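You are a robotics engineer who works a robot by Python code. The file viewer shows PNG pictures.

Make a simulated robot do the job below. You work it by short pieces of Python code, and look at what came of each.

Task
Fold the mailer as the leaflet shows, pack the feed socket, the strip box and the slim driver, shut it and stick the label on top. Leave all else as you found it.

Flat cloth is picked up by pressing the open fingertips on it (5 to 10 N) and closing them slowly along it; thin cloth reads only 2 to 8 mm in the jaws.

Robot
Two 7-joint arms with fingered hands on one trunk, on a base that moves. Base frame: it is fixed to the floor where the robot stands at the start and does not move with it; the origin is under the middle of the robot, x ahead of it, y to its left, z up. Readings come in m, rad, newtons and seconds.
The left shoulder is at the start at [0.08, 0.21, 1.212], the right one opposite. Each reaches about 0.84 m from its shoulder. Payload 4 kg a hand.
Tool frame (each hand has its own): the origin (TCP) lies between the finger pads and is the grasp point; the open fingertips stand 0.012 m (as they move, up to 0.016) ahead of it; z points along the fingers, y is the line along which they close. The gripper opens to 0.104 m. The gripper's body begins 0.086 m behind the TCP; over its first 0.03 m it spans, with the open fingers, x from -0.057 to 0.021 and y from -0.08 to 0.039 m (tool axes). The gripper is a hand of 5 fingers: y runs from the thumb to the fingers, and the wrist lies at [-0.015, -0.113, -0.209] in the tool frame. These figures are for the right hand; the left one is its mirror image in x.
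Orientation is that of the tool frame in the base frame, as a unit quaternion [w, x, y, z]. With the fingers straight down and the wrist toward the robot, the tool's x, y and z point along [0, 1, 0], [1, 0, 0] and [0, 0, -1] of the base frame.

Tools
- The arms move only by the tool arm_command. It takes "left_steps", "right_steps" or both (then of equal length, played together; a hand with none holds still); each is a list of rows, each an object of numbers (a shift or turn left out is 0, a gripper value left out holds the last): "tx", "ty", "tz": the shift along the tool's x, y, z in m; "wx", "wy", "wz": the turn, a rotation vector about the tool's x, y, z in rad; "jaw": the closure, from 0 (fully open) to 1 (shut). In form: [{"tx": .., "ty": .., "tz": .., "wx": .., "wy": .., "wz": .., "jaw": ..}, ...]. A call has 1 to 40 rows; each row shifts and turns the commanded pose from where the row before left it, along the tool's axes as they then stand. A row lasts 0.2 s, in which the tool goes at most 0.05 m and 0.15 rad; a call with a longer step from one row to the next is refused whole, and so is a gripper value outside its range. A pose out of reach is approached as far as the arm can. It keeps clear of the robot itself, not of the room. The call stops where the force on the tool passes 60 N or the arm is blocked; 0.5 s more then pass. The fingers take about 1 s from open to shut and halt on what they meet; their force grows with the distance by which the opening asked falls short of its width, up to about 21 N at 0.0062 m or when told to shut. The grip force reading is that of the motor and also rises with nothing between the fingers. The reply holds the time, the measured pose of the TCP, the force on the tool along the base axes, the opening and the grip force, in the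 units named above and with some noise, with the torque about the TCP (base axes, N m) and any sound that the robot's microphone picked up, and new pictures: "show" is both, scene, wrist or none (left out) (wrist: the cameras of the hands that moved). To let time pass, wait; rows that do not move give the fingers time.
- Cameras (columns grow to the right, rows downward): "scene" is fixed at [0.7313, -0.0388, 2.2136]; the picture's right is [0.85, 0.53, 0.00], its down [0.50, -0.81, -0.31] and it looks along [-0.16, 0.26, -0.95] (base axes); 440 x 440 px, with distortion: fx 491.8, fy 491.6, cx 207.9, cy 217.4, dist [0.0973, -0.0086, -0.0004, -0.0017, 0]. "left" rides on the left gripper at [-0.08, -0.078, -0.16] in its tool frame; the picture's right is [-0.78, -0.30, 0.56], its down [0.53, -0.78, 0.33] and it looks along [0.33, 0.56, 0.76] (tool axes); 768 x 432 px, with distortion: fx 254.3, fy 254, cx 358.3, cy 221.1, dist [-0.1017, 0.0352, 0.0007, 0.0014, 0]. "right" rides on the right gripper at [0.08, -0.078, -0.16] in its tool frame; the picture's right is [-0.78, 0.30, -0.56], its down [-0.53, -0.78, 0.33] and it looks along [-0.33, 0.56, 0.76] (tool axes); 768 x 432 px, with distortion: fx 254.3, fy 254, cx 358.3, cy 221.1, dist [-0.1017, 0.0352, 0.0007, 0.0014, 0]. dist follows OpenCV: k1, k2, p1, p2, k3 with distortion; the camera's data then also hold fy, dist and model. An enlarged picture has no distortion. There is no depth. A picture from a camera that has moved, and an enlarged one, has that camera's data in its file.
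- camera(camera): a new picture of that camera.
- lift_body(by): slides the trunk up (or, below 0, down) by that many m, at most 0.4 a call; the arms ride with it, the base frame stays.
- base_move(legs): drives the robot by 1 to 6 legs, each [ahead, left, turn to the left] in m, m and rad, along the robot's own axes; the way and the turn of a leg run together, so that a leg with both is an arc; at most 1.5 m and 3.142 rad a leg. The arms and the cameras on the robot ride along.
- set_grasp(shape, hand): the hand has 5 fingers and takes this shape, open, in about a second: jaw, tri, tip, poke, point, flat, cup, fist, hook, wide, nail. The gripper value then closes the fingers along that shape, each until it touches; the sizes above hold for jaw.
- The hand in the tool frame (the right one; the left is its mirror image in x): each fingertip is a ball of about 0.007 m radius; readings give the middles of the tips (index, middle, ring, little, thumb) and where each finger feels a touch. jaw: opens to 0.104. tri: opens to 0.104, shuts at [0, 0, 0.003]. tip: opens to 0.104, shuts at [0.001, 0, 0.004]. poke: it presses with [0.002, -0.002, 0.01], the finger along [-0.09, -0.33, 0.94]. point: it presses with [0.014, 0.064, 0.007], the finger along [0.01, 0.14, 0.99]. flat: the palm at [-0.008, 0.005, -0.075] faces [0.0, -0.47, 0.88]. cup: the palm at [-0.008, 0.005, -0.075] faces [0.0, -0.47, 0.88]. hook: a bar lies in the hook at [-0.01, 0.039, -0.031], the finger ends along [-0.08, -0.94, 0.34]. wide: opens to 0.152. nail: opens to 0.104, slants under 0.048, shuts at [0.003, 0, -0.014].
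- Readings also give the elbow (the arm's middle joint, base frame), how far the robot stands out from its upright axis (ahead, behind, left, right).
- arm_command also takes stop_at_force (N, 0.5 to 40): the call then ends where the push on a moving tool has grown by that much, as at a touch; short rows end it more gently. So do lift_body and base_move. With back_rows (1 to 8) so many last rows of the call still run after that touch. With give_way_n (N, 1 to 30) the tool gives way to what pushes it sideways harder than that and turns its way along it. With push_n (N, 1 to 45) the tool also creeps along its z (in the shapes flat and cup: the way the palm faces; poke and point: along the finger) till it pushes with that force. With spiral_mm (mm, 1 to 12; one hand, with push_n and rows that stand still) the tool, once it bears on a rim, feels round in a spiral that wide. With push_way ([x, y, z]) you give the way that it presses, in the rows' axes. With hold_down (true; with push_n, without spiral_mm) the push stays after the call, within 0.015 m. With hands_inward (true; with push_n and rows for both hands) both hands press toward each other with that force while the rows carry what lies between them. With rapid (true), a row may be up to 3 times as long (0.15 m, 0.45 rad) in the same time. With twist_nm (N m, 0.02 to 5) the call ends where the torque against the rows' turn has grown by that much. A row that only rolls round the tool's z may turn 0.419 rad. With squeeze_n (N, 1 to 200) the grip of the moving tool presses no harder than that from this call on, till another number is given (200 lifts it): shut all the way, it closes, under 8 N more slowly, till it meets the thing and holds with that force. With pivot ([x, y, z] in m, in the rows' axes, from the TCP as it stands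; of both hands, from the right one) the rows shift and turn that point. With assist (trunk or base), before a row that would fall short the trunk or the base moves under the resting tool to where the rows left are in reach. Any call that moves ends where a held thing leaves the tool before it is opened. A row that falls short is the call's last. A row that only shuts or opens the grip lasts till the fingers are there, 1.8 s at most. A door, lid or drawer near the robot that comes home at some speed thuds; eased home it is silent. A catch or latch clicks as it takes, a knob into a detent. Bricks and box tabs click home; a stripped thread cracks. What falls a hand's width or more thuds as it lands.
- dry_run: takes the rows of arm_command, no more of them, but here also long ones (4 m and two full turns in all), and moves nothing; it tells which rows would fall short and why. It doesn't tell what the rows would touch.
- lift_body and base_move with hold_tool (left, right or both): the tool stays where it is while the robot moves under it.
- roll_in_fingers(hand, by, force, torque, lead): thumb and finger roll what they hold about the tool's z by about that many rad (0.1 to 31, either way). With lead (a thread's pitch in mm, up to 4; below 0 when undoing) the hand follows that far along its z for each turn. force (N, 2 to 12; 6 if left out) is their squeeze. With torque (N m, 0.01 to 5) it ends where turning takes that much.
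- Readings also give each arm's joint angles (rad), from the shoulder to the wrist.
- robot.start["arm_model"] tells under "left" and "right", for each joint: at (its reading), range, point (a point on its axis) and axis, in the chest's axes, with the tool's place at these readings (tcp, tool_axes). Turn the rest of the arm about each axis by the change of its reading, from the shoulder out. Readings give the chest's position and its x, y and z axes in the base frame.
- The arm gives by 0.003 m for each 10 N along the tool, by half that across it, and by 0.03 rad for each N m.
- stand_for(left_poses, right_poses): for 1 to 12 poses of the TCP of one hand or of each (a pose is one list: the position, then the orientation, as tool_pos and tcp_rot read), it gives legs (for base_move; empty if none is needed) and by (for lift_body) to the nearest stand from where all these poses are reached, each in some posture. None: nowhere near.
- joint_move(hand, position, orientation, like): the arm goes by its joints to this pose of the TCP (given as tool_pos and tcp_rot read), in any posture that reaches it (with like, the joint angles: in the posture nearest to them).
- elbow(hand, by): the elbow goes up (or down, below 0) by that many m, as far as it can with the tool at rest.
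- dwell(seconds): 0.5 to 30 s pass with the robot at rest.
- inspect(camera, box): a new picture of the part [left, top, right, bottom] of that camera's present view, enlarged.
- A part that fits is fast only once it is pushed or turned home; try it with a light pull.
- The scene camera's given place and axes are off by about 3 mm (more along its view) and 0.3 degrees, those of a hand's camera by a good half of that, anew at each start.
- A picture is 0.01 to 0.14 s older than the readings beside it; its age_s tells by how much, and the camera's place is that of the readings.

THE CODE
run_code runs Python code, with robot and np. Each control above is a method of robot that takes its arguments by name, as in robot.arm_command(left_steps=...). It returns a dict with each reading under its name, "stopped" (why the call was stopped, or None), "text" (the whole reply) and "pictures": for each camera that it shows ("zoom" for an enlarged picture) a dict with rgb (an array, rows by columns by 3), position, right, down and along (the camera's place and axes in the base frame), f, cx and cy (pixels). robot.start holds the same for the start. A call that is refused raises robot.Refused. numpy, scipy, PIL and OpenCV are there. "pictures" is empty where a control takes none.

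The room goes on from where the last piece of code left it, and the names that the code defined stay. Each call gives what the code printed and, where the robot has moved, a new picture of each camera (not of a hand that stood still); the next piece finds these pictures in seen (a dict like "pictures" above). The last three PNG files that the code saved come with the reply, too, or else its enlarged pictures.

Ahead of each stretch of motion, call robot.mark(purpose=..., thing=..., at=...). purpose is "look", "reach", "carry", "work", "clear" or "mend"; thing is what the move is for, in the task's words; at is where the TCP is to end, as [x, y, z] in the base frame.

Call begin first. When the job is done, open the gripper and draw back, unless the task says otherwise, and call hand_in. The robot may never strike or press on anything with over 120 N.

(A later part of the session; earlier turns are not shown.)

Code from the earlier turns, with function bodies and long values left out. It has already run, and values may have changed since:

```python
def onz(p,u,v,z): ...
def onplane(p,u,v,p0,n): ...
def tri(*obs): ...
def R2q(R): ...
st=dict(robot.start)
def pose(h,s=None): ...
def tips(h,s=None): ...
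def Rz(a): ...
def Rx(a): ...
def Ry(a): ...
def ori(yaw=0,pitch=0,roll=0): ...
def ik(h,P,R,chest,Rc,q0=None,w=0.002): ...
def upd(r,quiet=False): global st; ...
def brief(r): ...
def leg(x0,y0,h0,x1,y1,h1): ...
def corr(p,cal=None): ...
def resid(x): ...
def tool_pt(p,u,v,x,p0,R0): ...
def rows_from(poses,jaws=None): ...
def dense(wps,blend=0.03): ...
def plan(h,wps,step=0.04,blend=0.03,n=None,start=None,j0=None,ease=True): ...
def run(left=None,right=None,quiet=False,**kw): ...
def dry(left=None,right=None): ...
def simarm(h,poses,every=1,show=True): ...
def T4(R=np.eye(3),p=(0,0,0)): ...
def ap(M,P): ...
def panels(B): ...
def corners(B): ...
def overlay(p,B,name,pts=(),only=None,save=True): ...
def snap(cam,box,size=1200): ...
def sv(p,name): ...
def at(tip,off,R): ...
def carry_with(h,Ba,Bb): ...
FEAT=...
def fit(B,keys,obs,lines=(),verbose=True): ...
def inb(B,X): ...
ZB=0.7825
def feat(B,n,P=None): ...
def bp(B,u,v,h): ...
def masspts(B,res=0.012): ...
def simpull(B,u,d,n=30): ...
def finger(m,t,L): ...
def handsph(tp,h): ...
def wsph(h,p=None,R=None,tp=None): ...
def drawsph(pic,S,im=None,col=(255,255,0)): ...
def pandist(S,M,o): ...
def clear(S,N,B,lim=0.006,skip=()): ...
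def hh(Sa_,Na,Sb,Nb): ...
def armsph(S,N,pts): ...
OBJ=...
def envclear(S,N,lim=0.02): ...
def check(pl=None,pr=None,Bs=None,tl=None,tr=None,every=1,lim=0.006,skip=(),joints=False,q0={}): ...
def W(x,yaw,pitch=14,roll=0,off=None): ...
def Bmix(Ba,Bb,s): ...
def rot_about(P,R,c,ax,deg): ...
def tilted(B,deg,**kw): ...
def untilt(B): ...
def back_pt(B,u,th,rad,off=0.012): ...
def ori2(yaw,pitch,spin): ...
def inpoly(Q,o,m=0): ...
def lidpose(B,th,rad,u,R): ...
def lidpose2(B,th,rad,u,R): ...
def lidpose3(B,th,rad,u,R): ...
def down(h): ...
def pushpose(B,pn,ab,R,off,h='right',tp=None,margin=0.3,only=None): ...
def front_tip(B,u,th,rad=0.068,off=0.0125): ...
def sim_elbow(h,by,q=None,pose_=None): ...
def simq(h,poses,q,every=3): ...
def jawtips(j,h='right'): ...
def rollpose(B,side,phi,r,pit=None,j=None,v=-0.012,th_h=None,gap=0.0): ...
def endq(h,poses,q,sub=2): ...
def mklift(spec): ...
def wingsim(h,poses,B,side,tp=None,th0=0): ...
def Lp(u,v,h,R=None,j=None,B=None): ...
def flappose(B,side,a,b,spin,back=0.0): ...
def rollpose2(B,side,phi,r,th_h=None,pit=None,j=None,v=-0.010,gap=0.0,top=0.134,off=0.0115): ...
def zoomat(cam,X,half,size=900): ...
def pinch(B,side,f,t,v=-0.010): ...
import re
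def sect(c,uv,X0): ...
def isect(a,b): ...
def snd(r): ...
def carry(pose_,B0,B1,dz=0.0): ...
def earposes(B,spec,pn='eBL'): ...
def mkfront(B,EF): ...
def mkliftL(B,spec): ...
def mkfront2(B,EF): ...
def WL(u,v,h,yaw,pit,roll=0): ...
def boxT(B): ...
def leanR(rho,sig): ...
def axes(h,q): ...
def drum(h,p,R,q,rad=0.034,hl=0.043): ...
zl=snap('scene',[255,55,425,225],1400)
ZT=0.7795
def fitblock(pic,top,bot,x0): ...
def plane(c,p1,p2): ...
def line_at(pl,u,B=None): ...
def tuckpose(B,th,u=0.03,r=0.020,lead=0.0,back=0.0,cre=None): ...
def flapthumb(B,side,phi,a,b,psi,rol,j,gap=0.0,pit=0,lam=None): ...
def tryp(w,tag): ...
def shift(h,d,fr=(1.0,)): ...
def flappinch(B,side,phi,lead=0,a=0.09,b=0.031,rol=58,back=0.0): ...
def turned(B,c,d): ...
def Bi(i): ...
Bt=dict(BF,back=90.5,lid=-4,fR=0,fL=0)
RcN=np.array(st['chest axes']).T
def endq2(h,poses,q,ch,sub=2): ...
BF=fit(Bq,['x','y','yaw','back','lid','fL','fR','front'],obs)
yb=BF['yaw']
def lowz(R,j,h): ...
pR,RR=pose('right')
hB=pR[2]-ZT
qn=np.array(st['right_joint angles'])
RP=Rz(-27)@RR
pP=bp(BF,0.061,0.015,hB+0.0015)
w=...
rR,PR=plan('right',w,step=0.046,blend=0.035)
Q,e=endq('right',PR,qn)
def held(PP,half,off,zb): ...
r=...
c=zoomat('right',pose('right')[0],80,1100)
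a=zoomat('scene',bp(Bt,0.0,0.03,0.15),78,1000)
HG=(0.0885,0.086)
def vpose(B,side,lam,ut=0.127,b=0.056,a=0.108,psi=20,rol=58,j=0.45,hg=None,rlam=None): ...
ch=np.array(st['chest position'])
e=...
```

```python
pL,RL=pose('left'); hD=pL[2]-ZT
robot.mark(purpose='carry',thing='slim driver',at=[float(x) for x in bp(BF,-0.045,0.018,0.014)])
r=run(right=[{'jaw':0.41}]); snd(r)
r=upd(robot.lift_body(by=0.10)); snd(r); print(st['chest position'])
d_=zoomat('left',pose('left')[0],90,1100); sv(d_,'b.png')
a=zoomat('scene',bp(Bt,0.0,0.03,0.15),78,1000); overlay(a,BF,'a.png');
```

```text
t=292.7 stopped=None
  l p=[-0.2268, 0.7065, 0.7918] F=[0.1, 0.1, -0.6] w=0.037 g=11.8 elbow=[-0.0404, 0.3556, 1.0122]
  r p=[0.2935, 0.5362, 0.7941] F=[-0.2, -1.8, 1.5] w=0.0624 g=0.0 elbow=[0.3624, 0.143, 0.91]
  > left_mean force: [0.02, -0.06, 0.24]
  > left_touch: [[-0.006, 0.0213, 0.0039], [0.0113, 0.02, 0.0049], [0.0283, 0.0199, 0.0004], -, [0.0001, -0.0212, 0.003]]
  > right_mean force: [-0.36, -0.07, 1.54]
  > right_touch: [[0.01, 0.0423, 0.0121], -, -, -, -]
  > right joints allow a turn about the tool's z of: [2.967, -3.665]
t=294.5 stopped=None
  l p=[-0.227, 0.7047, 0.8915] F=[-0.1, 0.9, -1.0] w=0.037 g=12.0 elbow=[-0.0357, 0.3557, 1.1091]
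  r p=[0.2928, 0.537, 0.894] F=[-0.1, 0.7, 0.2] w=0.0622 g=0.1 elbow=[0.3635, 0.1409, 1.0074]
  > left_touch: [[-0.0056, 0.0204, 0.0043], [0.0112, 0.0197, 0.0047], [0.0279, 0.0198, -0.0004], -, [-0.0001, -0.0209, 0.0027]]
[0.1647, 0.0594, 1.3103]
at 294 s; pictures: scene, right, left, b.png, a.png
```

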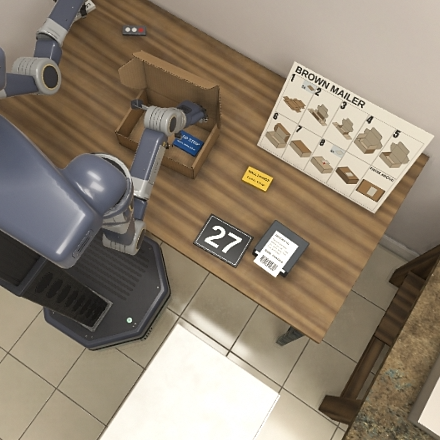

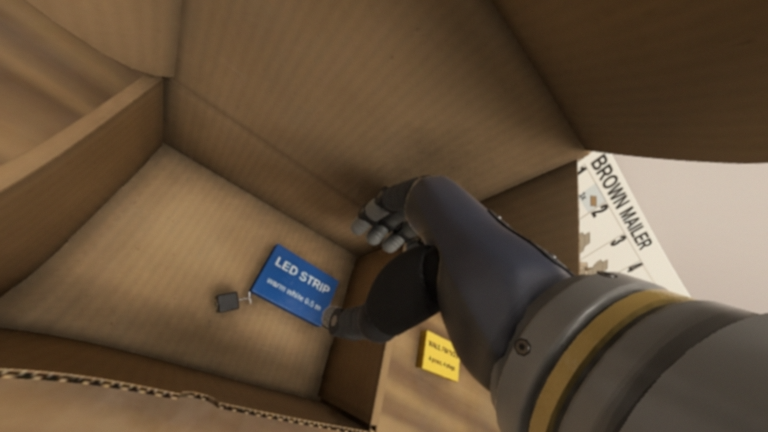

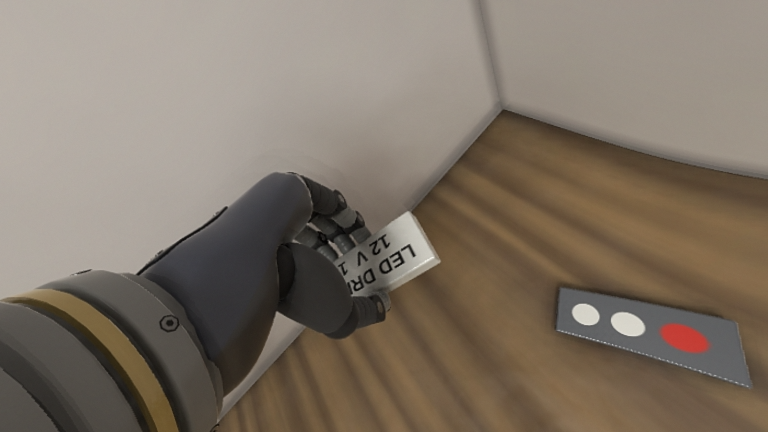

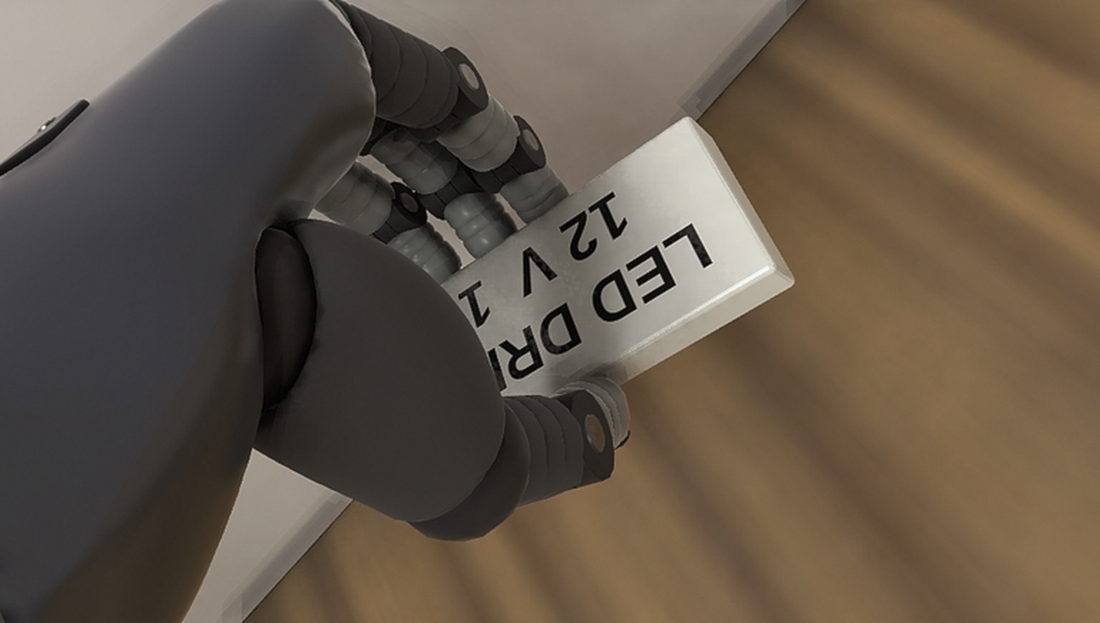

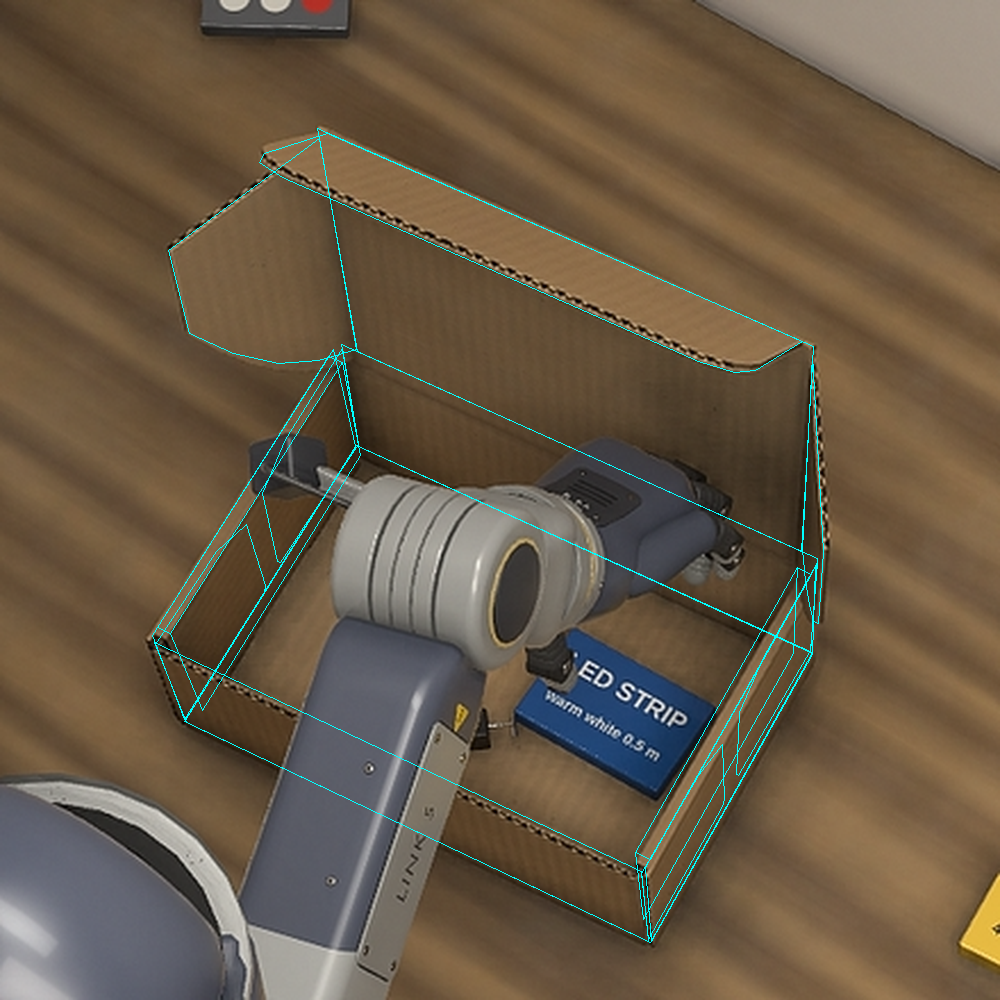

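```python
ca=corr(a); print('strip corners',[inb(BF,onz(ca,*uv,ZB+0.012)).round(3) for uv in[(517,712),(568,628),(660,790)]])
pR,RR=pose('right'); pL,RL=pose('left')
VR=dict(psi=14,rol=46,j=0.44); VL=dict(psi=18,rol=46,j=0.44)
sbR=vpose(BF,'R',-2,ut=0.195,b=0.04,**dict(VR,j=0.40))
wR=[(bp(BF,0.075,-0.06,0.135),ori(yb-2,4,2),0.5),(bp(BF,0.205,-0.06,0.16),ori(yb,4,14),0.5),(bp(BF,0.225,0.04,0.19),ori(yb+8,0,36),0.42),sbR]
rR,PR=plan('right',wR,step=0.042,blend=0.04); print(len(rR))
RP=Rz(yb-69.8+2)@RL; pP=bp(BF,-0.042,0.016,hD+0.0015)
wL=[(np.array([-0.12,0.55,0.925]),Rz(-28)@RL),(bp(BF,-0.17,-0.07,0.14),Rx(5)@Rz(-55)@RL),(bp(BF,-0.06,-0.04,0.138),Rx(3)@RP),(bp(BF,-0.042,0.008,0.09),RP),(pP+[0,0,0.012],RP)]
rL,PL=plan('left',wL,step=0.046,blend=0.035); print(len(rL))
for h,PP in(('right',PR),('left',PL)):
    Q,e=endq(h,PP,np.array(st[h+'_joint angles'])); print(h,e); print(Q[::3].round(2),Q[-1].round(2))
print('driver corners',held(PL,(0.055,0.021),0.006,0.0135))
check(PL,PR,BF,tl=jawtips(0.63,'left'),tr=jawtips(0.45),lim=0.02,every=1); t=dry(left=rL,right=rR)
```

```text
strip corners [array([ 0.018, -0.013,  0.012]), array([0.019, 0.04 , 0.012]), array([ 0.101, -0.019,  0.012])]
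12
17
right 1.477483468622485e-05
[[-0.62  0.05  0.4   1.79 -0.19 -1.2   0.2 ]
 [-0.49 -0.22  0.61  2.04  0.33 -1.16 -0.1 ]
 [-0.09  0.35  0.87  1.67  0.49 -1.71 -0.65]
 [ 0.14  0.76  0.79  1.07  0.4  -1.81 -0.67]] [ 0.17  0.85  0.77  0.87  0.39 -1.78 -0.65]
left 8.583754967271151e-06
[[-0.04  0.82  0.44  0.76 -0.88 -1.14  1.05]
 [-0.26  0.39  0.44  1.48 -0.57 -1.29  0.68]
 [-0.46  0.02  0.3   1.89 -0.44 -1.35  0.7 ]
 [-0.68 -0.18  0.05  2.02 -0.56 -1.35  0.91]
 [-0.76  0.15 -0.04  1.69 -0.54 -1.38  0.9 ]
 [-0.71  0.26 -0.01  1.28 -0.53 -1.1   0.97]] [-0.7   0.26 -0.01  1.24 -0.54 -1.07  0.99]
driver corners 0.013
0 elbow-cam 184  | L:  WALL/ring 11  | R: lid/idx(in)19 lid/mid(in)11 lid/midtip(in)19 lid/ring(in)16  
1 elbow-cam 179  | L:  WALL/ring 19  | R:   
2 elbow-cam 179  | L:  WALL/ring 38  | R:   
3 elbow-cam 217  | L:    | R:   
4 forearm-cam 284  | L:    | R:   
5 elbow-elbow 304  | L:    | R:   
6 elbow-elbow 277  | L:    | R:   
7 forearm-elbow 283  | L:    | R:   
8 cam-elbow 237  | L:    | R:   
9 cam-elbow 187  | L:    | R:  LEAFLET/ring -4 
10 cam-elbow 150  | L:    | R:  LEAFLET/ring -10 
11 cam-elbow 115  | L:    | R:  LEAFLET/palm -17 
12 cam-elbow 82  | L:    | R:  LEAFLET/palm -17 
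13 cam-elbow 59  | L:    | R:  LEAFLET/palm -17 
14 cam-elbow 71  | L:    | R:  LEAFLET/palm -17 
15 cam-elbow 92  | L: back/mid(in)19 lid/mid(in)19   | R:  LEAFLET/palm -17 
16 cam-elbow 108  | L: back/mid(in)14 back/ring(in)18   | R:  LEAFLET/palm -17 
17 cam-elbow 116  | L: base/idxtip(in)15 base/midtip(in)15 base/ringtip(in)19 base/thumbtip(in)15 back/idx(in)19 back/mid(in)12 back/ring(in)16 iL/lit(out)20   | R:  LEAFLET/palm -17 
every row is in reach
at 294 s; pictures: scene
```

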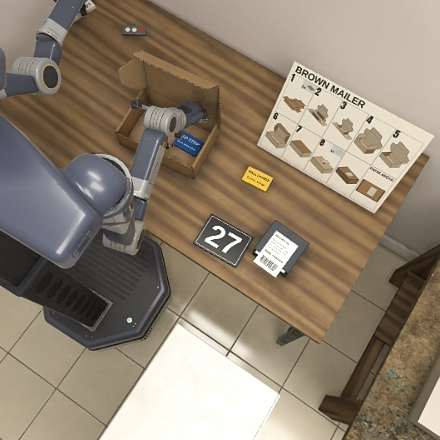

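```python
cl_=corr(zl); bl=onz(cl_,22,738,ZT+0.002); br=onz(cl_,989,1305,ZT+0.002); e=(br-bl)/np.linalg.norm(br-bl); tl_=onplane(cl_,330,52,bl,e)
print(bl.round(3),br.round(3),tl_.round(3)); up=(tl_-bl)/np.linalg.norm(tl_-bl); nL=np.cross(e,up)
def leafd(S):
    Q=S[:,:3]-bl; a_=np.clip(Q@e,0,np.linalg.norm(br-bl)); b_=np.clip(Q@up,0,np.linalg.norm(tl_-bl)); return (np.linalg.norm(Q-np.outer(a_,e)-np.outer(b_,up),axis=1)-S[:,3]).min()
print([round(float(leafd(wsph('right',p,R,jawtips(0.42))[0])),3) for p,R in PR])
OBJ.pop('leaflet'); OBJ.pop('strip'); OBJ.pop('driver')
```

```text
[0.482 0.646 0.781] [0.902 0.634 0.781] [0.486 0.799 1.039]
[0.187, 0.193, 0.208, 0.215, 0.198, 0.185, 0.167, 0.144, 0.12, 0.097, 0.078, 0.065, 0.06]
at 294 s; pictures: none, as the robot has not moved
```

```python
import inspect as _ins
print(len(rL),len(rR),pP,BF)
print(pose('left'));print(pose('right'))
print(PL[-1]);print(PR[-1])
```

```text
17 12 [0.1908 0.5287 0.7963] {'x': 0.23400555858608238, 'y': 0.516340017080845, 'yaw': 4.918227474355392, 'tilt': 0, 'front': 89.4823902360034, 'back': 87.07942177821629, 'lid': 1.0394250390467705, 'tuck': 50, 'eFL': 90, 'eFR': 90, 'eBL': 90, 'eBR': 90, 'fL': 55.91151049072491, 'fR': 59.260043454221865, 'oL': 90, 'oR': 90, 'bL': 90, 'bR': 90, 'iL': 90, 'iR': 90, 'z': 0.7825, 'tip': 0}
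(array([-0.227 ,  0.7047,  0.8915]), array([[-0.3496, -0.9367, -0.0214],
       [-0.9369,  0.3493,  0.0168],
       [-0.0083,  0.0259, -0.9996]]))
(array([0.2928, 0.537 , 0.894 ]), array([[-0.9984, -0.0159,  0.054 ],
       [-0.0161,  0.9999, -0.0036],
       [-0.0539, -0.0044, -0.9985]]))
(array([0.1908, 0.5287, 0.8083]), array([[-0.9932, -0.1161,  0.0052],
       [-0.1159,  0.9929,  0.0267],
       [-0.0083,  0.0259, -0.9996]]))
(array([0.4127, 0.6228, 0.9782]), array([[-0.6593, -0.3242, -0.6784],
       [-0.2001,  0.9454, -0.2573],
       [ 0.7248, -0.0339, -0.6882]]))
at 294 s; pictures: none, as the robot has not moved
```

```python
robot.mark(purpose='carry',thing='slim driver',at=[float(x) for x in pP])
r=run(left=rL,right=rR)
print(r['stopped'])
```

```text
t=298.8 stopped=None
  l p=[0.1927, 0.5294, 0.8093] F=[-1.0, 0.2, -1.0] w=0.037 g=12.6 elbow=[-0.0081, 0.1798, 1.0147]
  r p=[0.4134, 0.6222, 0.9795] F=[-0.4, -0.4, -0.4] w=0.0617 g=0.1 elbow=[0.3892, 0.3561, 1.1066]
  > left_touch: [[-0.0054, 0.0204, 0.004], [0.0116, 0.0201, 0.0034], [0.0281, 0.0201, 0.0001], -, [0.0001, -0.0217, 0.0034]]
  > left joints allow a turn about the tool's z of: [2.618, -1.571]
  > right joints allow a turn about the tool's z of: [2.269, -0.524]
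None
at 299 s; pictures: scene, right, left
```

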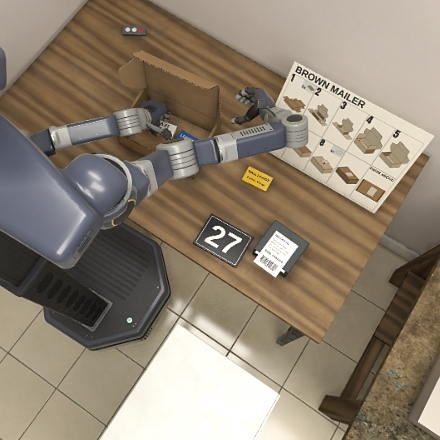

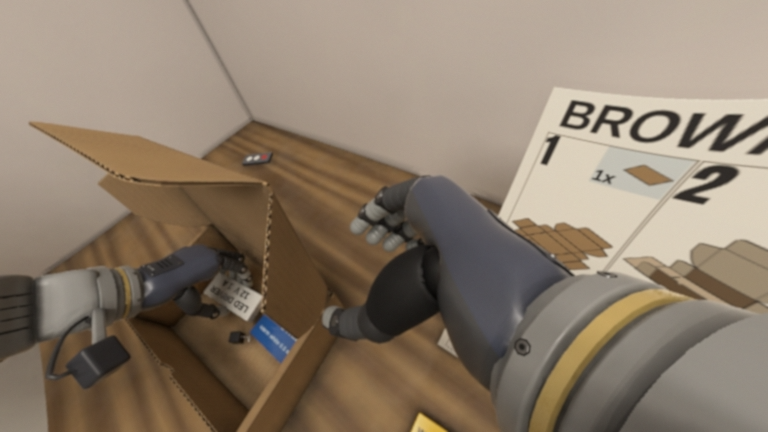

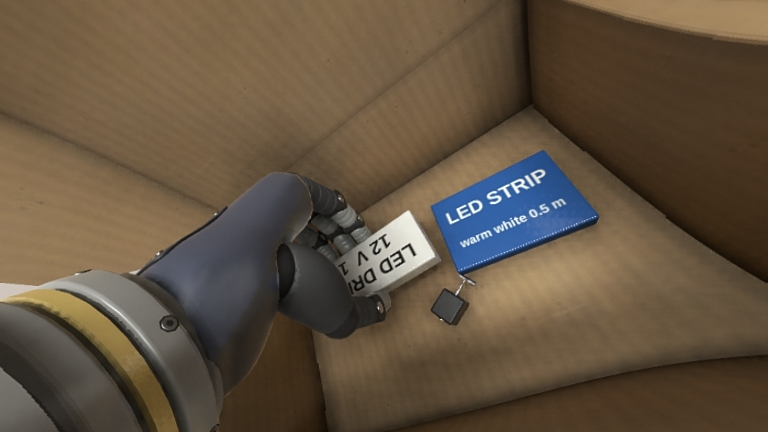

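```python
r=run(left=shift('left',[0,0,-0.0145],(0.35,0.35,0.3)),stop_at_force=2.5)
print(r['stopped'], hD)
```

```text
t=300.3 stopped=stopped in row 3 (left hand): the force on the tool changed by as much as was asked; the commanded pose now lies on the row's line, as far along as the tool got
  l p=[0.1926, 0.5307, 0.7962] F=[0.1, -0.4, 1.6] w=0.0371 g=12.0 elbow=[-0.008, 0.1809, 1.0167]
  r p=[0.4126, 0.6228, 0.9783] F=[-0.7, 0.4, 0.4] w=0.0617 g=0.1 elbow=[0.3909, 0.3542, 1.1048]
  > left_touch: [[-0.0056, 0.0213, 0.0036], [0.0102, 0.02, 0.0037], [0.0283, 0.0199, -0.0001], -, [-0.0003, -0.0212, 0.0027]]
  > left joints allow a turn about the tool's z of: [2.443, -1.396]
  > stopped in row 3 (left hand): the force on the tool changed by as much as was asked; the commanded pose now lies on the row's line, as far along as the tool got
stopped in row 3 (left hand): the force on the tool changed by as much as was asked; the commanded pose now lies on the row's line, as far along as the tool got 0.012299999999999978
at 300 s; pictures: scene, left
```

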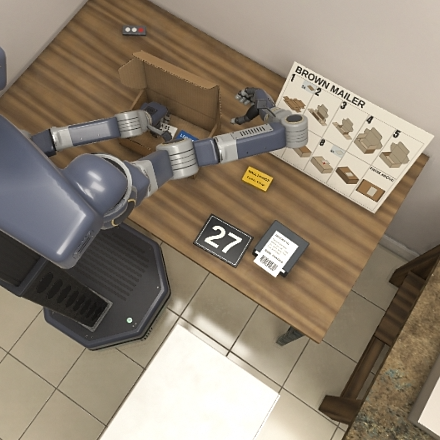

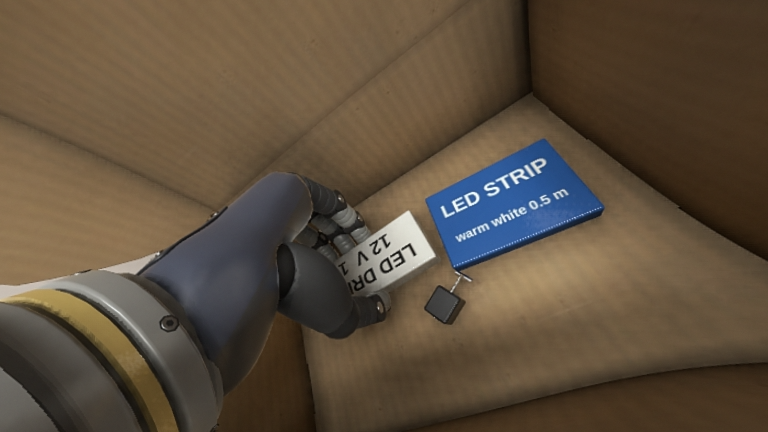

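```python
print(sbR[0],sbR[2] if len(sbR)>2 else None, VR,VL,HG)
print(inb(BF,sbR[0]) )
print('R tips',np.array([inb(BF,t) for t in tips('right')]).round(4))
print('L tips',np.array([inb(BF,t) for t in tips('left')]).round(4))
print(FEAT)
```

```text
[0.4127 0.6228 0.9782] 0.4 {'psi': 14, 'rol': 46, 'j': 0.44} {'psi': 18, 'rol': 46, 'j': 0.44} (0.0885, 0.086)
[0.1872 0.0908 0.1957]
R tips [[0.1708 0.1263 0.1964]
 [0.1822 0.128  0.1838]
 [0.1971 0.1313 0.1751]
 [0.2142 0.1383 0.1719]
 [0.1948 0.0526 0.1951]]
L tips [[-0.0348  0.0439  0.0106]
 [-0.0517  0.0421  0.0099]
 [-0.0686  0.042   0.0127]
 [-0.0838  0.0388  0.0264]
 [-0.0394 -0.0077  0.01  ]]
{'slotRfar': ('base', (0.1262, 0.046)), 'slotRnear': ('base', (0.1262, -0.046)), 'slotLfar': ('base', (-0.1262, 0.046)), 'slotLnear': ('base', (-0.1262, -0.046)), 'baseBL': ('base', (-0.1307, 0.0884)), 'baseBR': ('base', (0.1307, 0.0884)), 'baseFL': ('base', (-0.1307, -0.0884)), 'baseFR': ('base', (0.1307, -0.0884)), 'hingeR': ('lid', (0.122, 0)), 'hingeL': ('lid', (-0.122, 0)), 'lidR': ('lid', (0.122, 0.167)), 'lidL': ('lid', (-0.122, 0.167)), 'frontL': ('front', (0.1305, 0.086)), 'frontR': ('front', (-0.1305, 0.086)), 'backR': ('back', (0.1305, 0.087)), 'backL': ('back', (-0.1305, 0.087)), 'flapR': ('fR', (-0.131, 0.079)), 'flapL': ('fL', (0.131, 0.079)), 'flapR2': ('fR', (-0.069, 0.079)), 'flapL2': ('fL', (0.069, 0.079)), 'earFR': ('eFR', (0.068, 0.082)), 'earFL': ('eFL', (-0.068, 0.082)), 'earBR': ('eBR', (-0.068, 0.082)), 'earBL': ('eBL', (0.068, 0.082)), 'earFR2': ('eFR', (0.081, 0.057)), 'earFL2': ('eFL', (-0.081, 0.057)), 'earBR2': ('eBR', (-0.081, 0.057)), 'earBL2': ('eBL', (0.081, 0.057)), 'earFR0': ('eFR', (0.004, 0.081)), 'earFL0': ('eFL', (-0.004, 0.081)), 'earBR0': ('eBR', (-0.004, 0.081)), 'earBL0': ('eBL', (0.004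, 0.081)), 'RshNear': ('oR', (0.0875, 0.089)), 'RshFar': ('oR', (-0.0875, 0.089)), 'LshNear': ('oL', (-0.0875, 0.089)), 'LshFar': ('oL', (0.0875, 0.089)), 'RtipNear': ('iR', (0.081, 0.083)), 'RtipFar': ('iR', (-0.081, 0.083)), 'LtipNear': ('iL', (-0.081, 0.083)), 'LtipFar': ('iL', (0.081, 0.083)), 'eFRh': ('eFR', (0.084, 0.0)), 'eBRh': ('eBR', (-0.084, 0.0)), 'eFLh': ('eFL', (-0.084, 0.0)), 'eBLh': ('eBL', (0.084, 0.0)), 'RiNear': ('iR', (0.083, 0.0))}
at 300 s; pictures: none, as the robot has not moved
```

```python
p0,R0=pose('left')
print(inb(BF,p0), st['left_joint angles'])
sbL=vpose(BF,'L',-2,ut=0.195,b=0.04,a=0.108,psi=18,rol=46,j=0.4)
print(inb(BF,sbL[0]), inb(BF,vpose(BF,'R',-2,ut=0.195,b=0.04,a=0.108,psi=14,rol=46,j=0.4)[0]))
yw=BF['yaw']
wl=[(bp(BF,-0.041,0.016,0.03),R0,0.53),
    (bp(BF,-0.045,-0.02,0.105),ori(yw,0,-3),0.53),
    (bp(BF,-0.11,-0.065,0.15),ori(yw-6,0,-18),0.5),
    (bp(BF,-0.215,-0.045,0.18),ori(yw-12,0,-36),0.45),
    (bp(BF,-0.225,0.05,0.195),ori(yw-17,0,-45),0.4),
    sbL]
rL,PL=plan('left',wl,step=0.04,blend=0.04,j0=0.53)
print(len(rL))
q=check(pl=PL,Bs=BF,tl=lambda i:jawtips(0.5,'left'),lim=0.012,skip=('base',),joints=True)
dry(left=rL)
```

```text
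[-0.04    0.0179  0.0137] [-0.698, 0.265, -0.019, 1.189, -0.552, -1.026, 1.019]
[-0.1845  0.0901  0.1957] [0.1872 0.0908 0.1957]
14
0 wrist-elbow 121  | L: back/mid(in)7 back/ring(in)11 TABLE/thumbtip 6 [-0.7   0.27 -0.02  1.18 -0.55 -1.02  1.02] | R:   
1 cam-elbow 114  | L: back/mid(in)9  [-0.7   0.26 -0.02  1.23 -0.54 -1.06  0.99]
2 cam-elbow 93  | L:   [-0.7   0.23 -0.02  1.36 -0.5  -1.14  0.94]
3 cam-elbow 72  | L:   [-0.71  0.19 -0.02  1.52 -0.45 -1.23  0.88]
4 cam-elbow 77  | L:   [-0.69  0.1  -0.    1.7  -0.36 -1.26  0.8 ]
5 cam-elbow 113  | L:   [-0.64 -0.03  0.05  1.88 -0.21 -1.21  0.69]
6 cam-elbow 162  | L:   [-0.57 -0.14  0.14  2.01  0.01 -1.16  0.52]
7 cam-elbow 219  | L:   [-0.48 -0.2   0.28  2.05  0.31 -1.15  0.29]
8 cam-elbow 278  | L:   [-0.38 -0.18  0.44  2.02  0.61 -1.24  0.04]
9 cam-elbow 332  | L:   [-0.27 -0.04  0.57  1.91  0.78 -1.43 -0.14]
10 thumbtip-elbow 358  | L:   [-0.19  0.14  0.6   1.75  0.79 -1.56 -0.23]
11 elbow-elbow 339  | L:   [-0.13  0.3   0.6   1.57  0.77 -1.61 -0.28]
12 elbow-elbow 327  | L:   [-0.12  0.41  0.58  1.44  0.74 -1.61 -0.28]
13 elbow-elbow 319  | L:   [-0.13  0.46  0.56  1.37  0.71 -1.58 -0.26]
14 elbow-elbow 316  | L:   [-0.14  0.48  0.55  1.34  0.7  -1.56 -0.26]
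every row is in reach
at 300 s; pictures: scene
```

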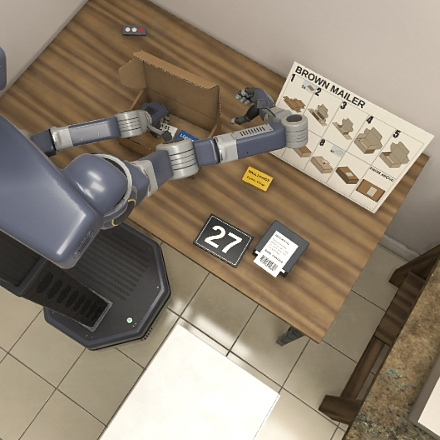

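```python
robot.mark(purpose='clear',thing='slim driver',at=[float(x) for x in bp(BF,-0.045,-0.02,0.105)])
r=run(left=[{'jaw':0.53}],quiet=True)
print(st['left_opening'] if 'left_opening' in st else [k for k in st])
robot.mark(purpose='reach',thing='mailer lid',at=[float(x) for x in sbL[0]])
rL,PL=plan('left',wl,step=0.04,blend=0.04,j0=0.53)
r=run(left=rL)
snap('right')
```

```text
['stopped', 'text', 'clock', 'left_tool_pos', 'left_tcp_rot', 'left_wrist_force', 'left_wrist_torque', 'left_gripper_width', 'left_gripper_force', 'left_shape', 'left_fingertips', 'left_joint angles', 'left_elbow', 'right_tool_pos', 'right_tcp_rot', 'right_wrist_force', 'right_wrist_torque', 'right_gripper_width', 'right_gripper_force', 'right_shape', 'right_fingertips', 'right_joint angles', 'right_elbow', 'trunk travel left (down, up)', 'robot x, y, heading', 'stands out', 'chest position', 'chest axes', 'pictures', 'arm_model', "left joints allow a turn about the tool's z of", "right joints allow a turn about the tool's z of", 'left_mean force', 'left_touch', 'right_mean force', 'left_still pressing with', 'right_touch', 'stopped in row 8 (right hand)', 'heard', 'right_still pressing with', 'stopped in row 3 (right hand)', 'stopped in row 3 (left hand)']
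t=304.6 stopped=None
  l p=[0.0434, 0.5893, 0.9798] F=[-0.7, 1.2, 0.0] w=0.0612 g=0.0 elbow=[-0.0141, 0.2553, 1.0382]
  r p=[0.4121, 0.6227, 0.9783] F=[-0.3, 0.4, -0.8] w=0.0617 g=0.1 elbow=[0.3904, 0.3574, 1.1067]
  > left joints allow a turn about the tool's z of: [1.396, -2.618]
Traceback (most recent call last):
  File "code236", line 8, in <module>
    snap('right')
    ~~~~^^^^^^^^^
TypeError: snap() missing 1 required positional argument: 'box'
at 305 s; pictures: scene, left
```

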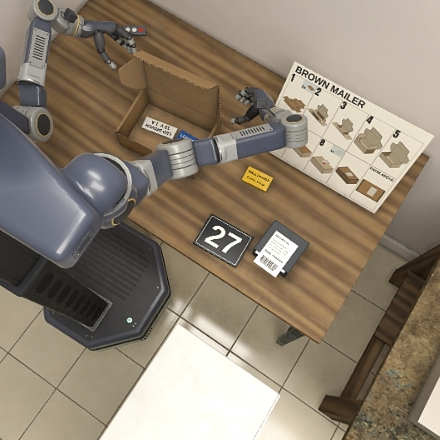

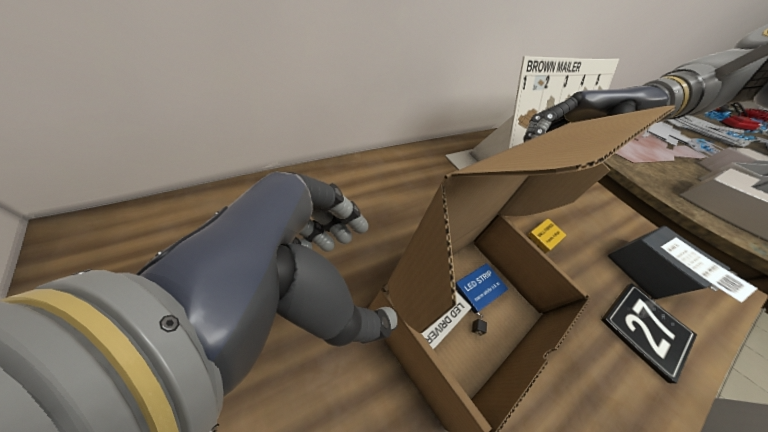

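```python
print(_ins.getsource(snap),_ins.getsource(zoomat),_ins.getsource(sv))
zl=snap('left',[340,80,700,432]); zr=snap('right',[10,90,370,432])
overlay(zl,BF,'ol.png'); overlay(zr,BF,'or.png')
```

```text
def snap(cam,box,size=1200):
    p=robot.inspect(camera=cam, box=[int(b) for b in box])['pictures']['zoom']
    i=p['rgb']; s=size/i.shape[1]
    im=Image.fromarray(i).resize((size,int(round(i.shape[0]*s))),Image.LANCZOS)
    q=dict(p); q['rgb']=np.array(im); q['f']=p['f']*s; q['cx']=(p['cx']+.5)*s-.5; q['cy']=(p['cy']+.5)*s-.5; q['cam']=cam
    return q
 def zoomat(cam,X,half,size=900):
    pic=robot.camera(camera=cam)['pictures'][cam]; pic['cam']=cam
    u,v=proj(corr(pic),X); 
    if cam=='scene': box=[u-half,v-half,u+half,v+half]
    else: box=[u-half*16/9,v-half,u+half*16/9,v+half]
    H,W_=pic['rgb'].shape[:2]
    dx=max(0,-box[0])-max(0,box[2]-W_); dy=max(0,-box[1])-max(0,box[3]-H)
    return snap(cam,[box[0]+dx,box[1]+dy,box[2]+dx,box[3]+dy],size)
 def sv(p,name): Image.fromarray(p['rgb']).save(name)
at 305 s; pictures: ol.png, or.png
```

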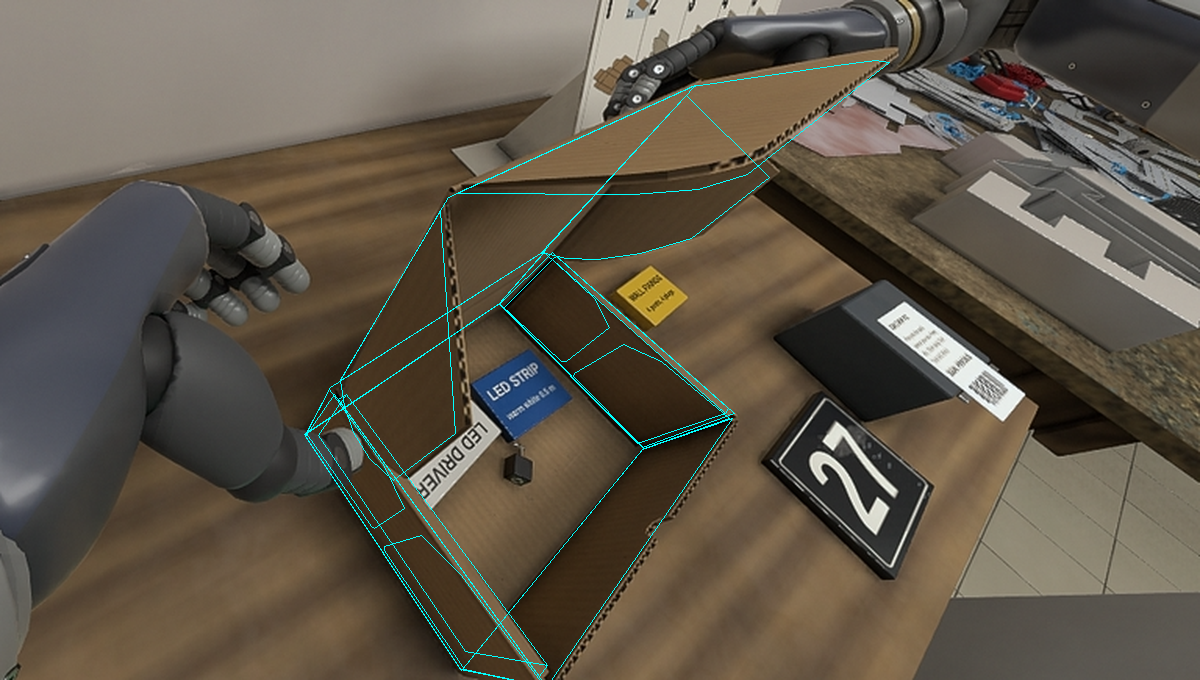

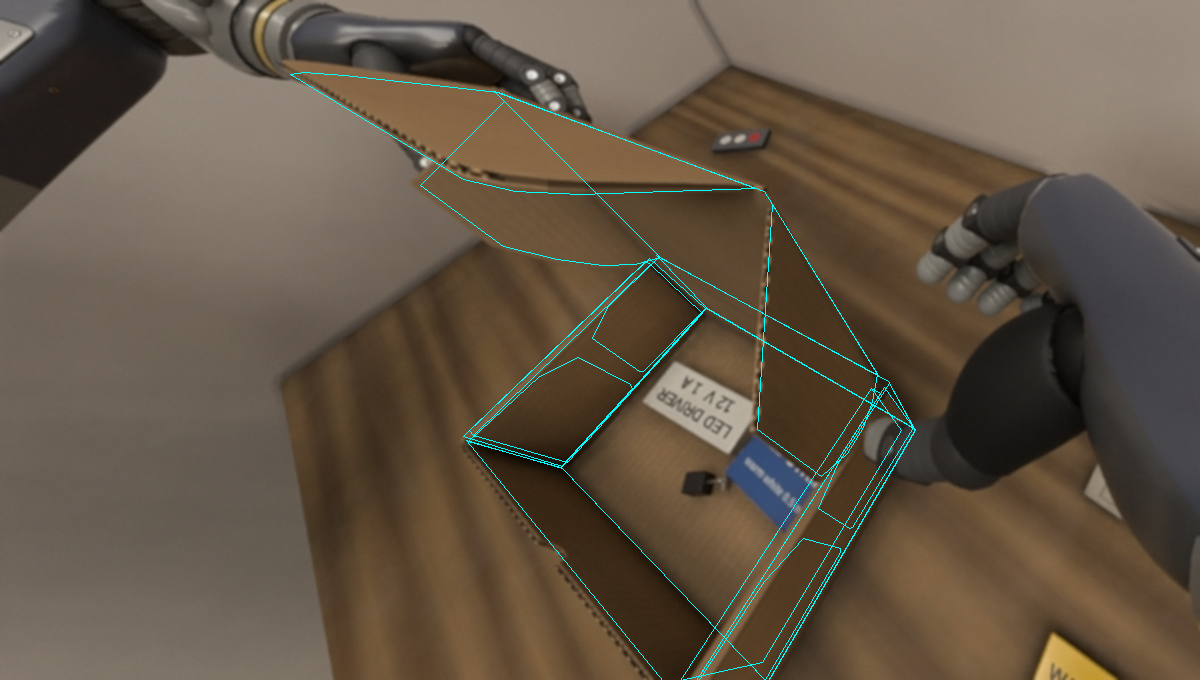

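```python
obs=[(zl,'lidL.m',451,190),(zl,'flapL.m',467,421),(zl,'flapR.m',776,177),(zl,'frontR.m',736,417),
     (zr,'lidR.m',766,187),(zr,'flapR.m',755,429),(zr,'flapL.m',415,183),(zr,'frontL.m',466,438)]
BG=fit(BF,['x','y','yaw','back','lid','fL','fR'],obs)
for s,h,V in(('R','right',VR),('L','left',VL)):
    for b in(0.052,0.056,0.06):
        p,R,j=vpose(BG,s,-2,ut=0.127,b=b,a=0.108,**V)
        S,N=wsph(h,p,R,jawtips(j,h))
        print(s,b,np.array([inb(BG,p+R@t) for t in jawtips(j,h)]).round(3).tolist(),clear(S,N,dict(BG,fL=93,fR=93),0.01))
for n in('lidL','lidR','hingeL','hingeR','flapL','flapR'): print(n,inb(BG,feat(BG,n+'.o')))
```

```text
{'x': 0.2348, 'y': 0.5176, 'yaw': 4.5327, 'back': 92.1229, 'lid': -6.7503, 'fL': 58.8057, 'fR': 60.2094} res mm [-3.1  0.3 -0.1  2.  -0.1 -1.7 -1.7  1.7  2.2  1.1 -0.6  0.7  1.1  0.7  0.8  1.5]
R 0.052 [[0.105, 0.11, 0.197], [0.116, 0.113, 0.184], [0.129, 0.117, 0.175], [0.151, 0.121, 0.175], [0.127, 0.04, 0.196]] lid/idxtip(out)6 lid/midtip(out)9 fR/thumb(out)6 fR/thumbtip(out)-3
R 0.056 [[0.105, 0.106, 0.197], [0.116, 0.109, 0.184], [0.129, 0.113, 0.175], [0.151, 0.117, 0.175], [0.127, 0.036, 0.196]] lid/idxtip(out)2 lid/midtip(out)5 fR/midtip(in)9 fR/thumb(out)6 fR/thumbtip(out)-2
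R 0.06 [[0.105, 0.102, 0.197], [0.116, 0.105, 0.185], [0.129, 0.109, 0.175], [0.151, 0.113, 0.175], [0.127, 0.032, 0.196]] lid/idx(out)9 lid/idxtip(out)-2 lid/midtip(out)1 lid/ringtip(out)8 fR/midtip(in)6 fR/ringtip(out)10 fR/thumb(out)6 fR/thumbtip(out)-2
L 0.052 [[-0.1, 0.109, 0.197], [-0.111, 0.112, 0.184], [-0.124, 0.117, 0.175], [-0.145, 0.123, 0.175], [-0.127, 0.04, 0.196]] lid/idxtip(out)4 lid/midtip(out)8 fL/thumb(out)6 fL/thumbtip(out)-3
L 0.056 [[-0.1, 0.105, 0.197], [-0.111, 0.108, 0.184], [-0.124, 0.113, 0.175], [-0.145, 0.119, 0.175], [-0.127, 0.036, 0.196]] lid/idxtip(out)-0 lid/midtip(out)4 lid/ringtip(out)10 fL/thumb(out)6 fL/thumbtip(out)-2
L 0.06 [[-0.1, 0.101, 0.197], [-0.111, 0.104, 0.185], [-0.124, 0.109, 0.175], [-0.145, 0.115, 0.175], [-0.127, 0.032, 0.196]] lid/idx(out)7 lid/idxtip(out)-4 lid/midtip(out)0 lid/ringtip(out)6 fL/idx(out)8 fL/midtip(in)8 fL/ringtip(in)9 fL/thumb(out)6 fL/thumbtip(out)-2
lidL [-0.122   0.1016  0.2532]
lidR [0.122  0.1016 0.2532]
hingeL [-0.122   0.0882  0.0867]
hingeR [0.122  0.0882 0.0867]
flapL [-0.1655  0.0299  0.2228]
flapR [0.1639 0.0289 0.2229]
at 305 s; pictures: none, as the robot has not moved
```

```python
BF=dict(BF,x=0.2344,y=0.517,yaw=4.7,fL=58,fR=60)
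vR=vpose(BF,'R',-2,ut=0.127,b=0.056,a=0.108,**VR); vL=vpose(BF,'L',-2,ut=0.127,b=0.055,a=0.108,**VL)
rR,PR=plan('right',[vR],n=6); rL,PL=plan('left',[vL],n=6)
robot.mark(purpose='work',thing='mailer lid flaps',at=[float(x) for x in vR[0]])
r=run(left=rL,right=rR)
for h in('left','right'): print(h,np.array([inb(BF,t) for t in tips(h)]).round(4).tolist())
zl=snap('left',[280,80,640,432]); zr=snap('right',[80,80,440,432])
B1=dict(BF,fL=93,fR=93)
overlay(zl,B1,'ol.png'); overlay(zr,B1,'or.png')
```

```text
t=306.3 stopped=None
  l p=[0.11, 0.5814, 0.9768] F=[-1.5, 0.4, -0.6] w=0.0592 g=0.1 elbow=[-0.0027, 0.2282, 1.0307]
  r p=[0.3486, 0.6001, 0.9791] F=[0.2, 0.9, 0.0] w=0.0595 g=0.0 elbow=[0.3401, 0.3174, 1.0793]
  > left_touch: [-, -, -, -, [-0.0028, -0.0381, 0.0088]]
  > right_touch: [-, -, -, -, [0.0036, -0.0379, 0.0087]]
  > left joints allow a turn about the tool's z of: [1.571, -2.618]
  > right joints allow a turn about the tool's z of: [2.443, -1.047]
left [[-0.1003, 0.1071, 0.1948], [-0.1128, 0.1093, 0.1828], [-0.1257, 0.1147, 0.1724], [-0.1428, 0.1216, 0.1705], [-0.1299, 0.0377, 0.1927]]
right [[0.1059, 0.1065, 0.1974], [0.1168, 0.1096, 0.1853], [0.1308, 0.114, 0.1759], [0.1477, 0.1193, 0.1731], [0.1289, 0.0355, 0.1956]]
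at 306 s; pictures: scene, right, left, ol.png, or.png
```

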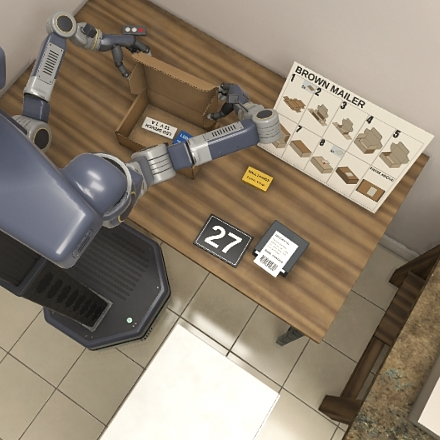

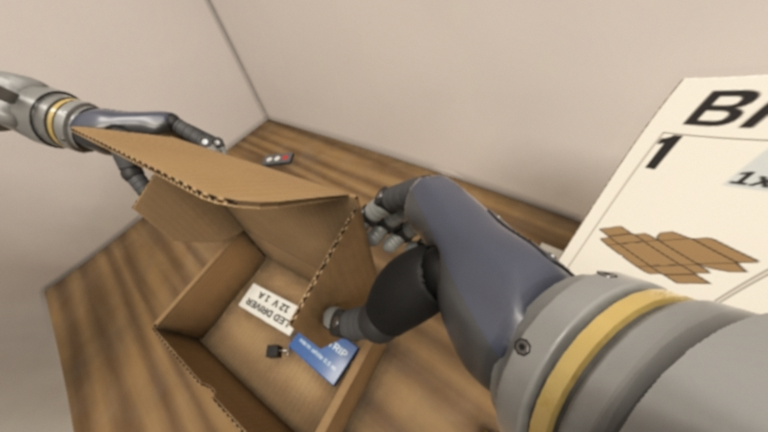

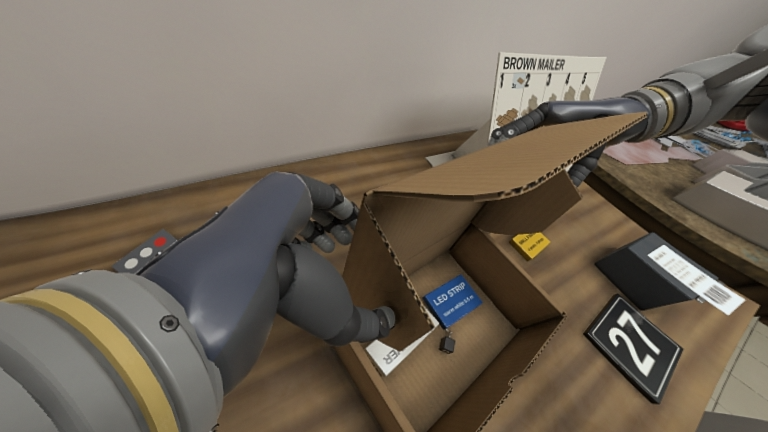

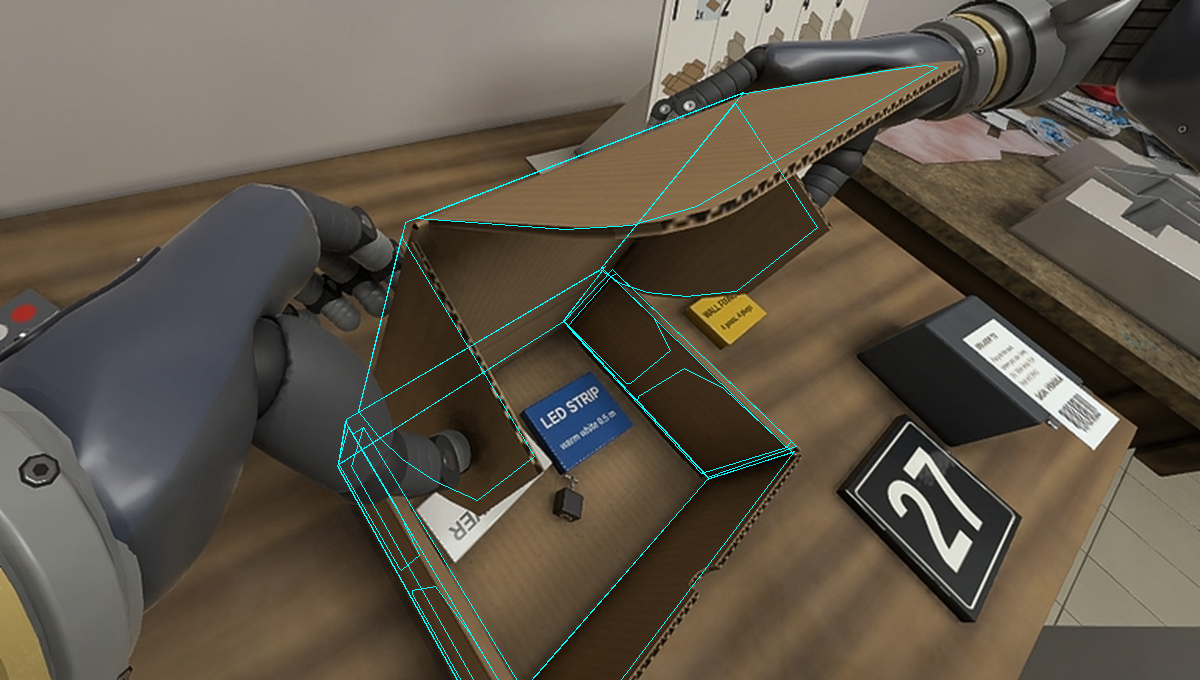

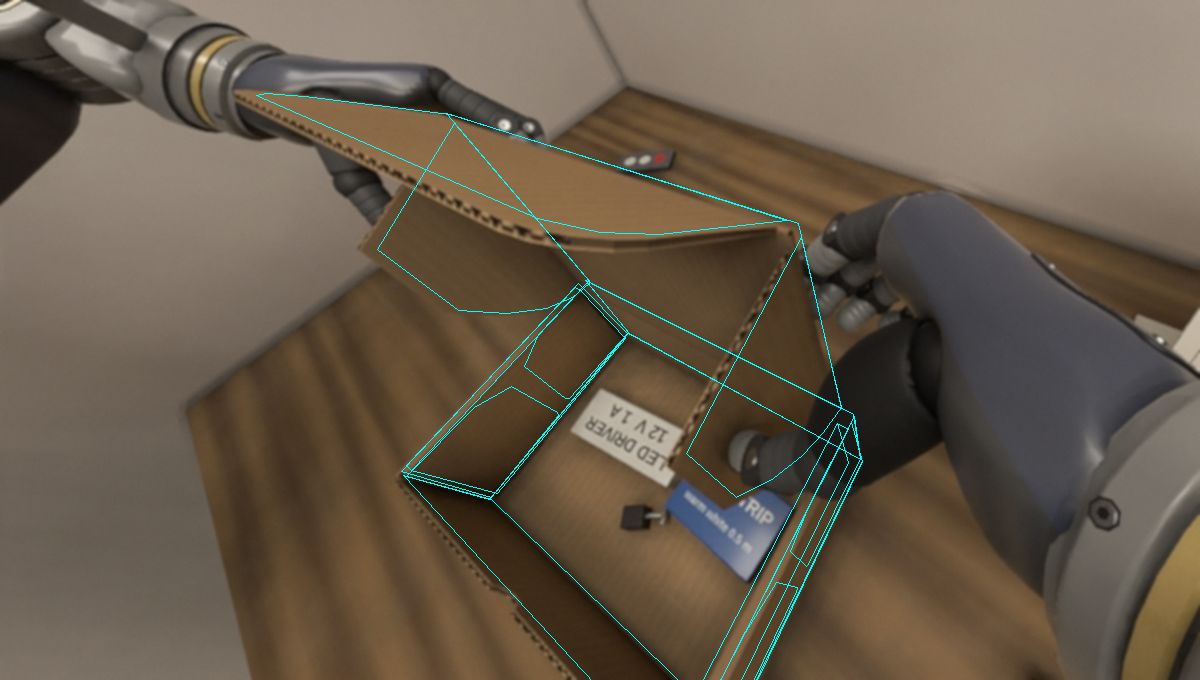

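```python
obs=[(zl,'lidL.m',416,226),(zl,'flapL.m',541,468),(zl,'flapL2.m',479,514),(zl,'flapR.m',828,227),(zl,'frontR.m',797,453),
     (zr,'lidR.m',788,228),(zr,'flapR.m',671,466),(zr,'flapR2.m',724,508),(zr,'flapL.m',362,246),(zr,'frontL.m',403,474)]
BG=fit(B1,['x','y','yaw','back','lid','fL','fR'],obs)
BG2=fit(B1,['back','lid','fL','fR'],obs)
for n in('flapL','flapR','flapL2','flapR2'): print(n,inb(BG,feat(BG,n+'.o')),inb(BG2,feat(BG2,n+'.o')))
print(inb(BF,tri((corr(zl),541,468),(corr(zr),362,246))[0]) if False else tri((corr(zl),541,468),(corr(zr),362,246)))
z1=snap('left',[330,330,450,410],900); z2=snap('right',[300,290,420,380],900)
sv(z1,'a.png'); sv(z2,'b.png')
```

```text
{'x': 0.2339, 'y': 0.5178, 'yaw': 4.356, 'back': 93.1437, 'lid': -6.931, 'fL': 91.7594, 'fR': 94.6223} res mm [-3.2 -0.5 -1.2  0.4  1.   0.9 -0.   1.8 -0.9  0.6  2.8  0.3  0.6 -1.1 -0.1  0.8  1.7  1.8  0.2  0.5]
{'back': 92.9881, 'lid': -7.0168, 'fL': 91.6472, 'fR': 94.7882} res mm [-2.9 -0.  -0.4  0.9  1.9  1.7 -0.3  1.1 -0.4  0.1  3.1 -0.3  1.  -1.7  0.1  0.5  0.8  2.2 -0.8  2.5]
flapL [-0.1226  0.0134  0.2228] [-0.1227  0.0142  0.2231]
flapR [0.1186 0.0135 0.2228] [0.1184 0.0143 0.2231]
flapL2 [-0.1226  0.0093  0.1609] [-0.1227  0.0099  0.1613]
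flapR2 [0.1186 0.0094 0.1609] [0.1184 0.0099 0.1613]
(array([0.1122, 0.5221, 1.0076]), [0.0003, 0.0003])
at 306 s; pictures: a.png, b.png
```

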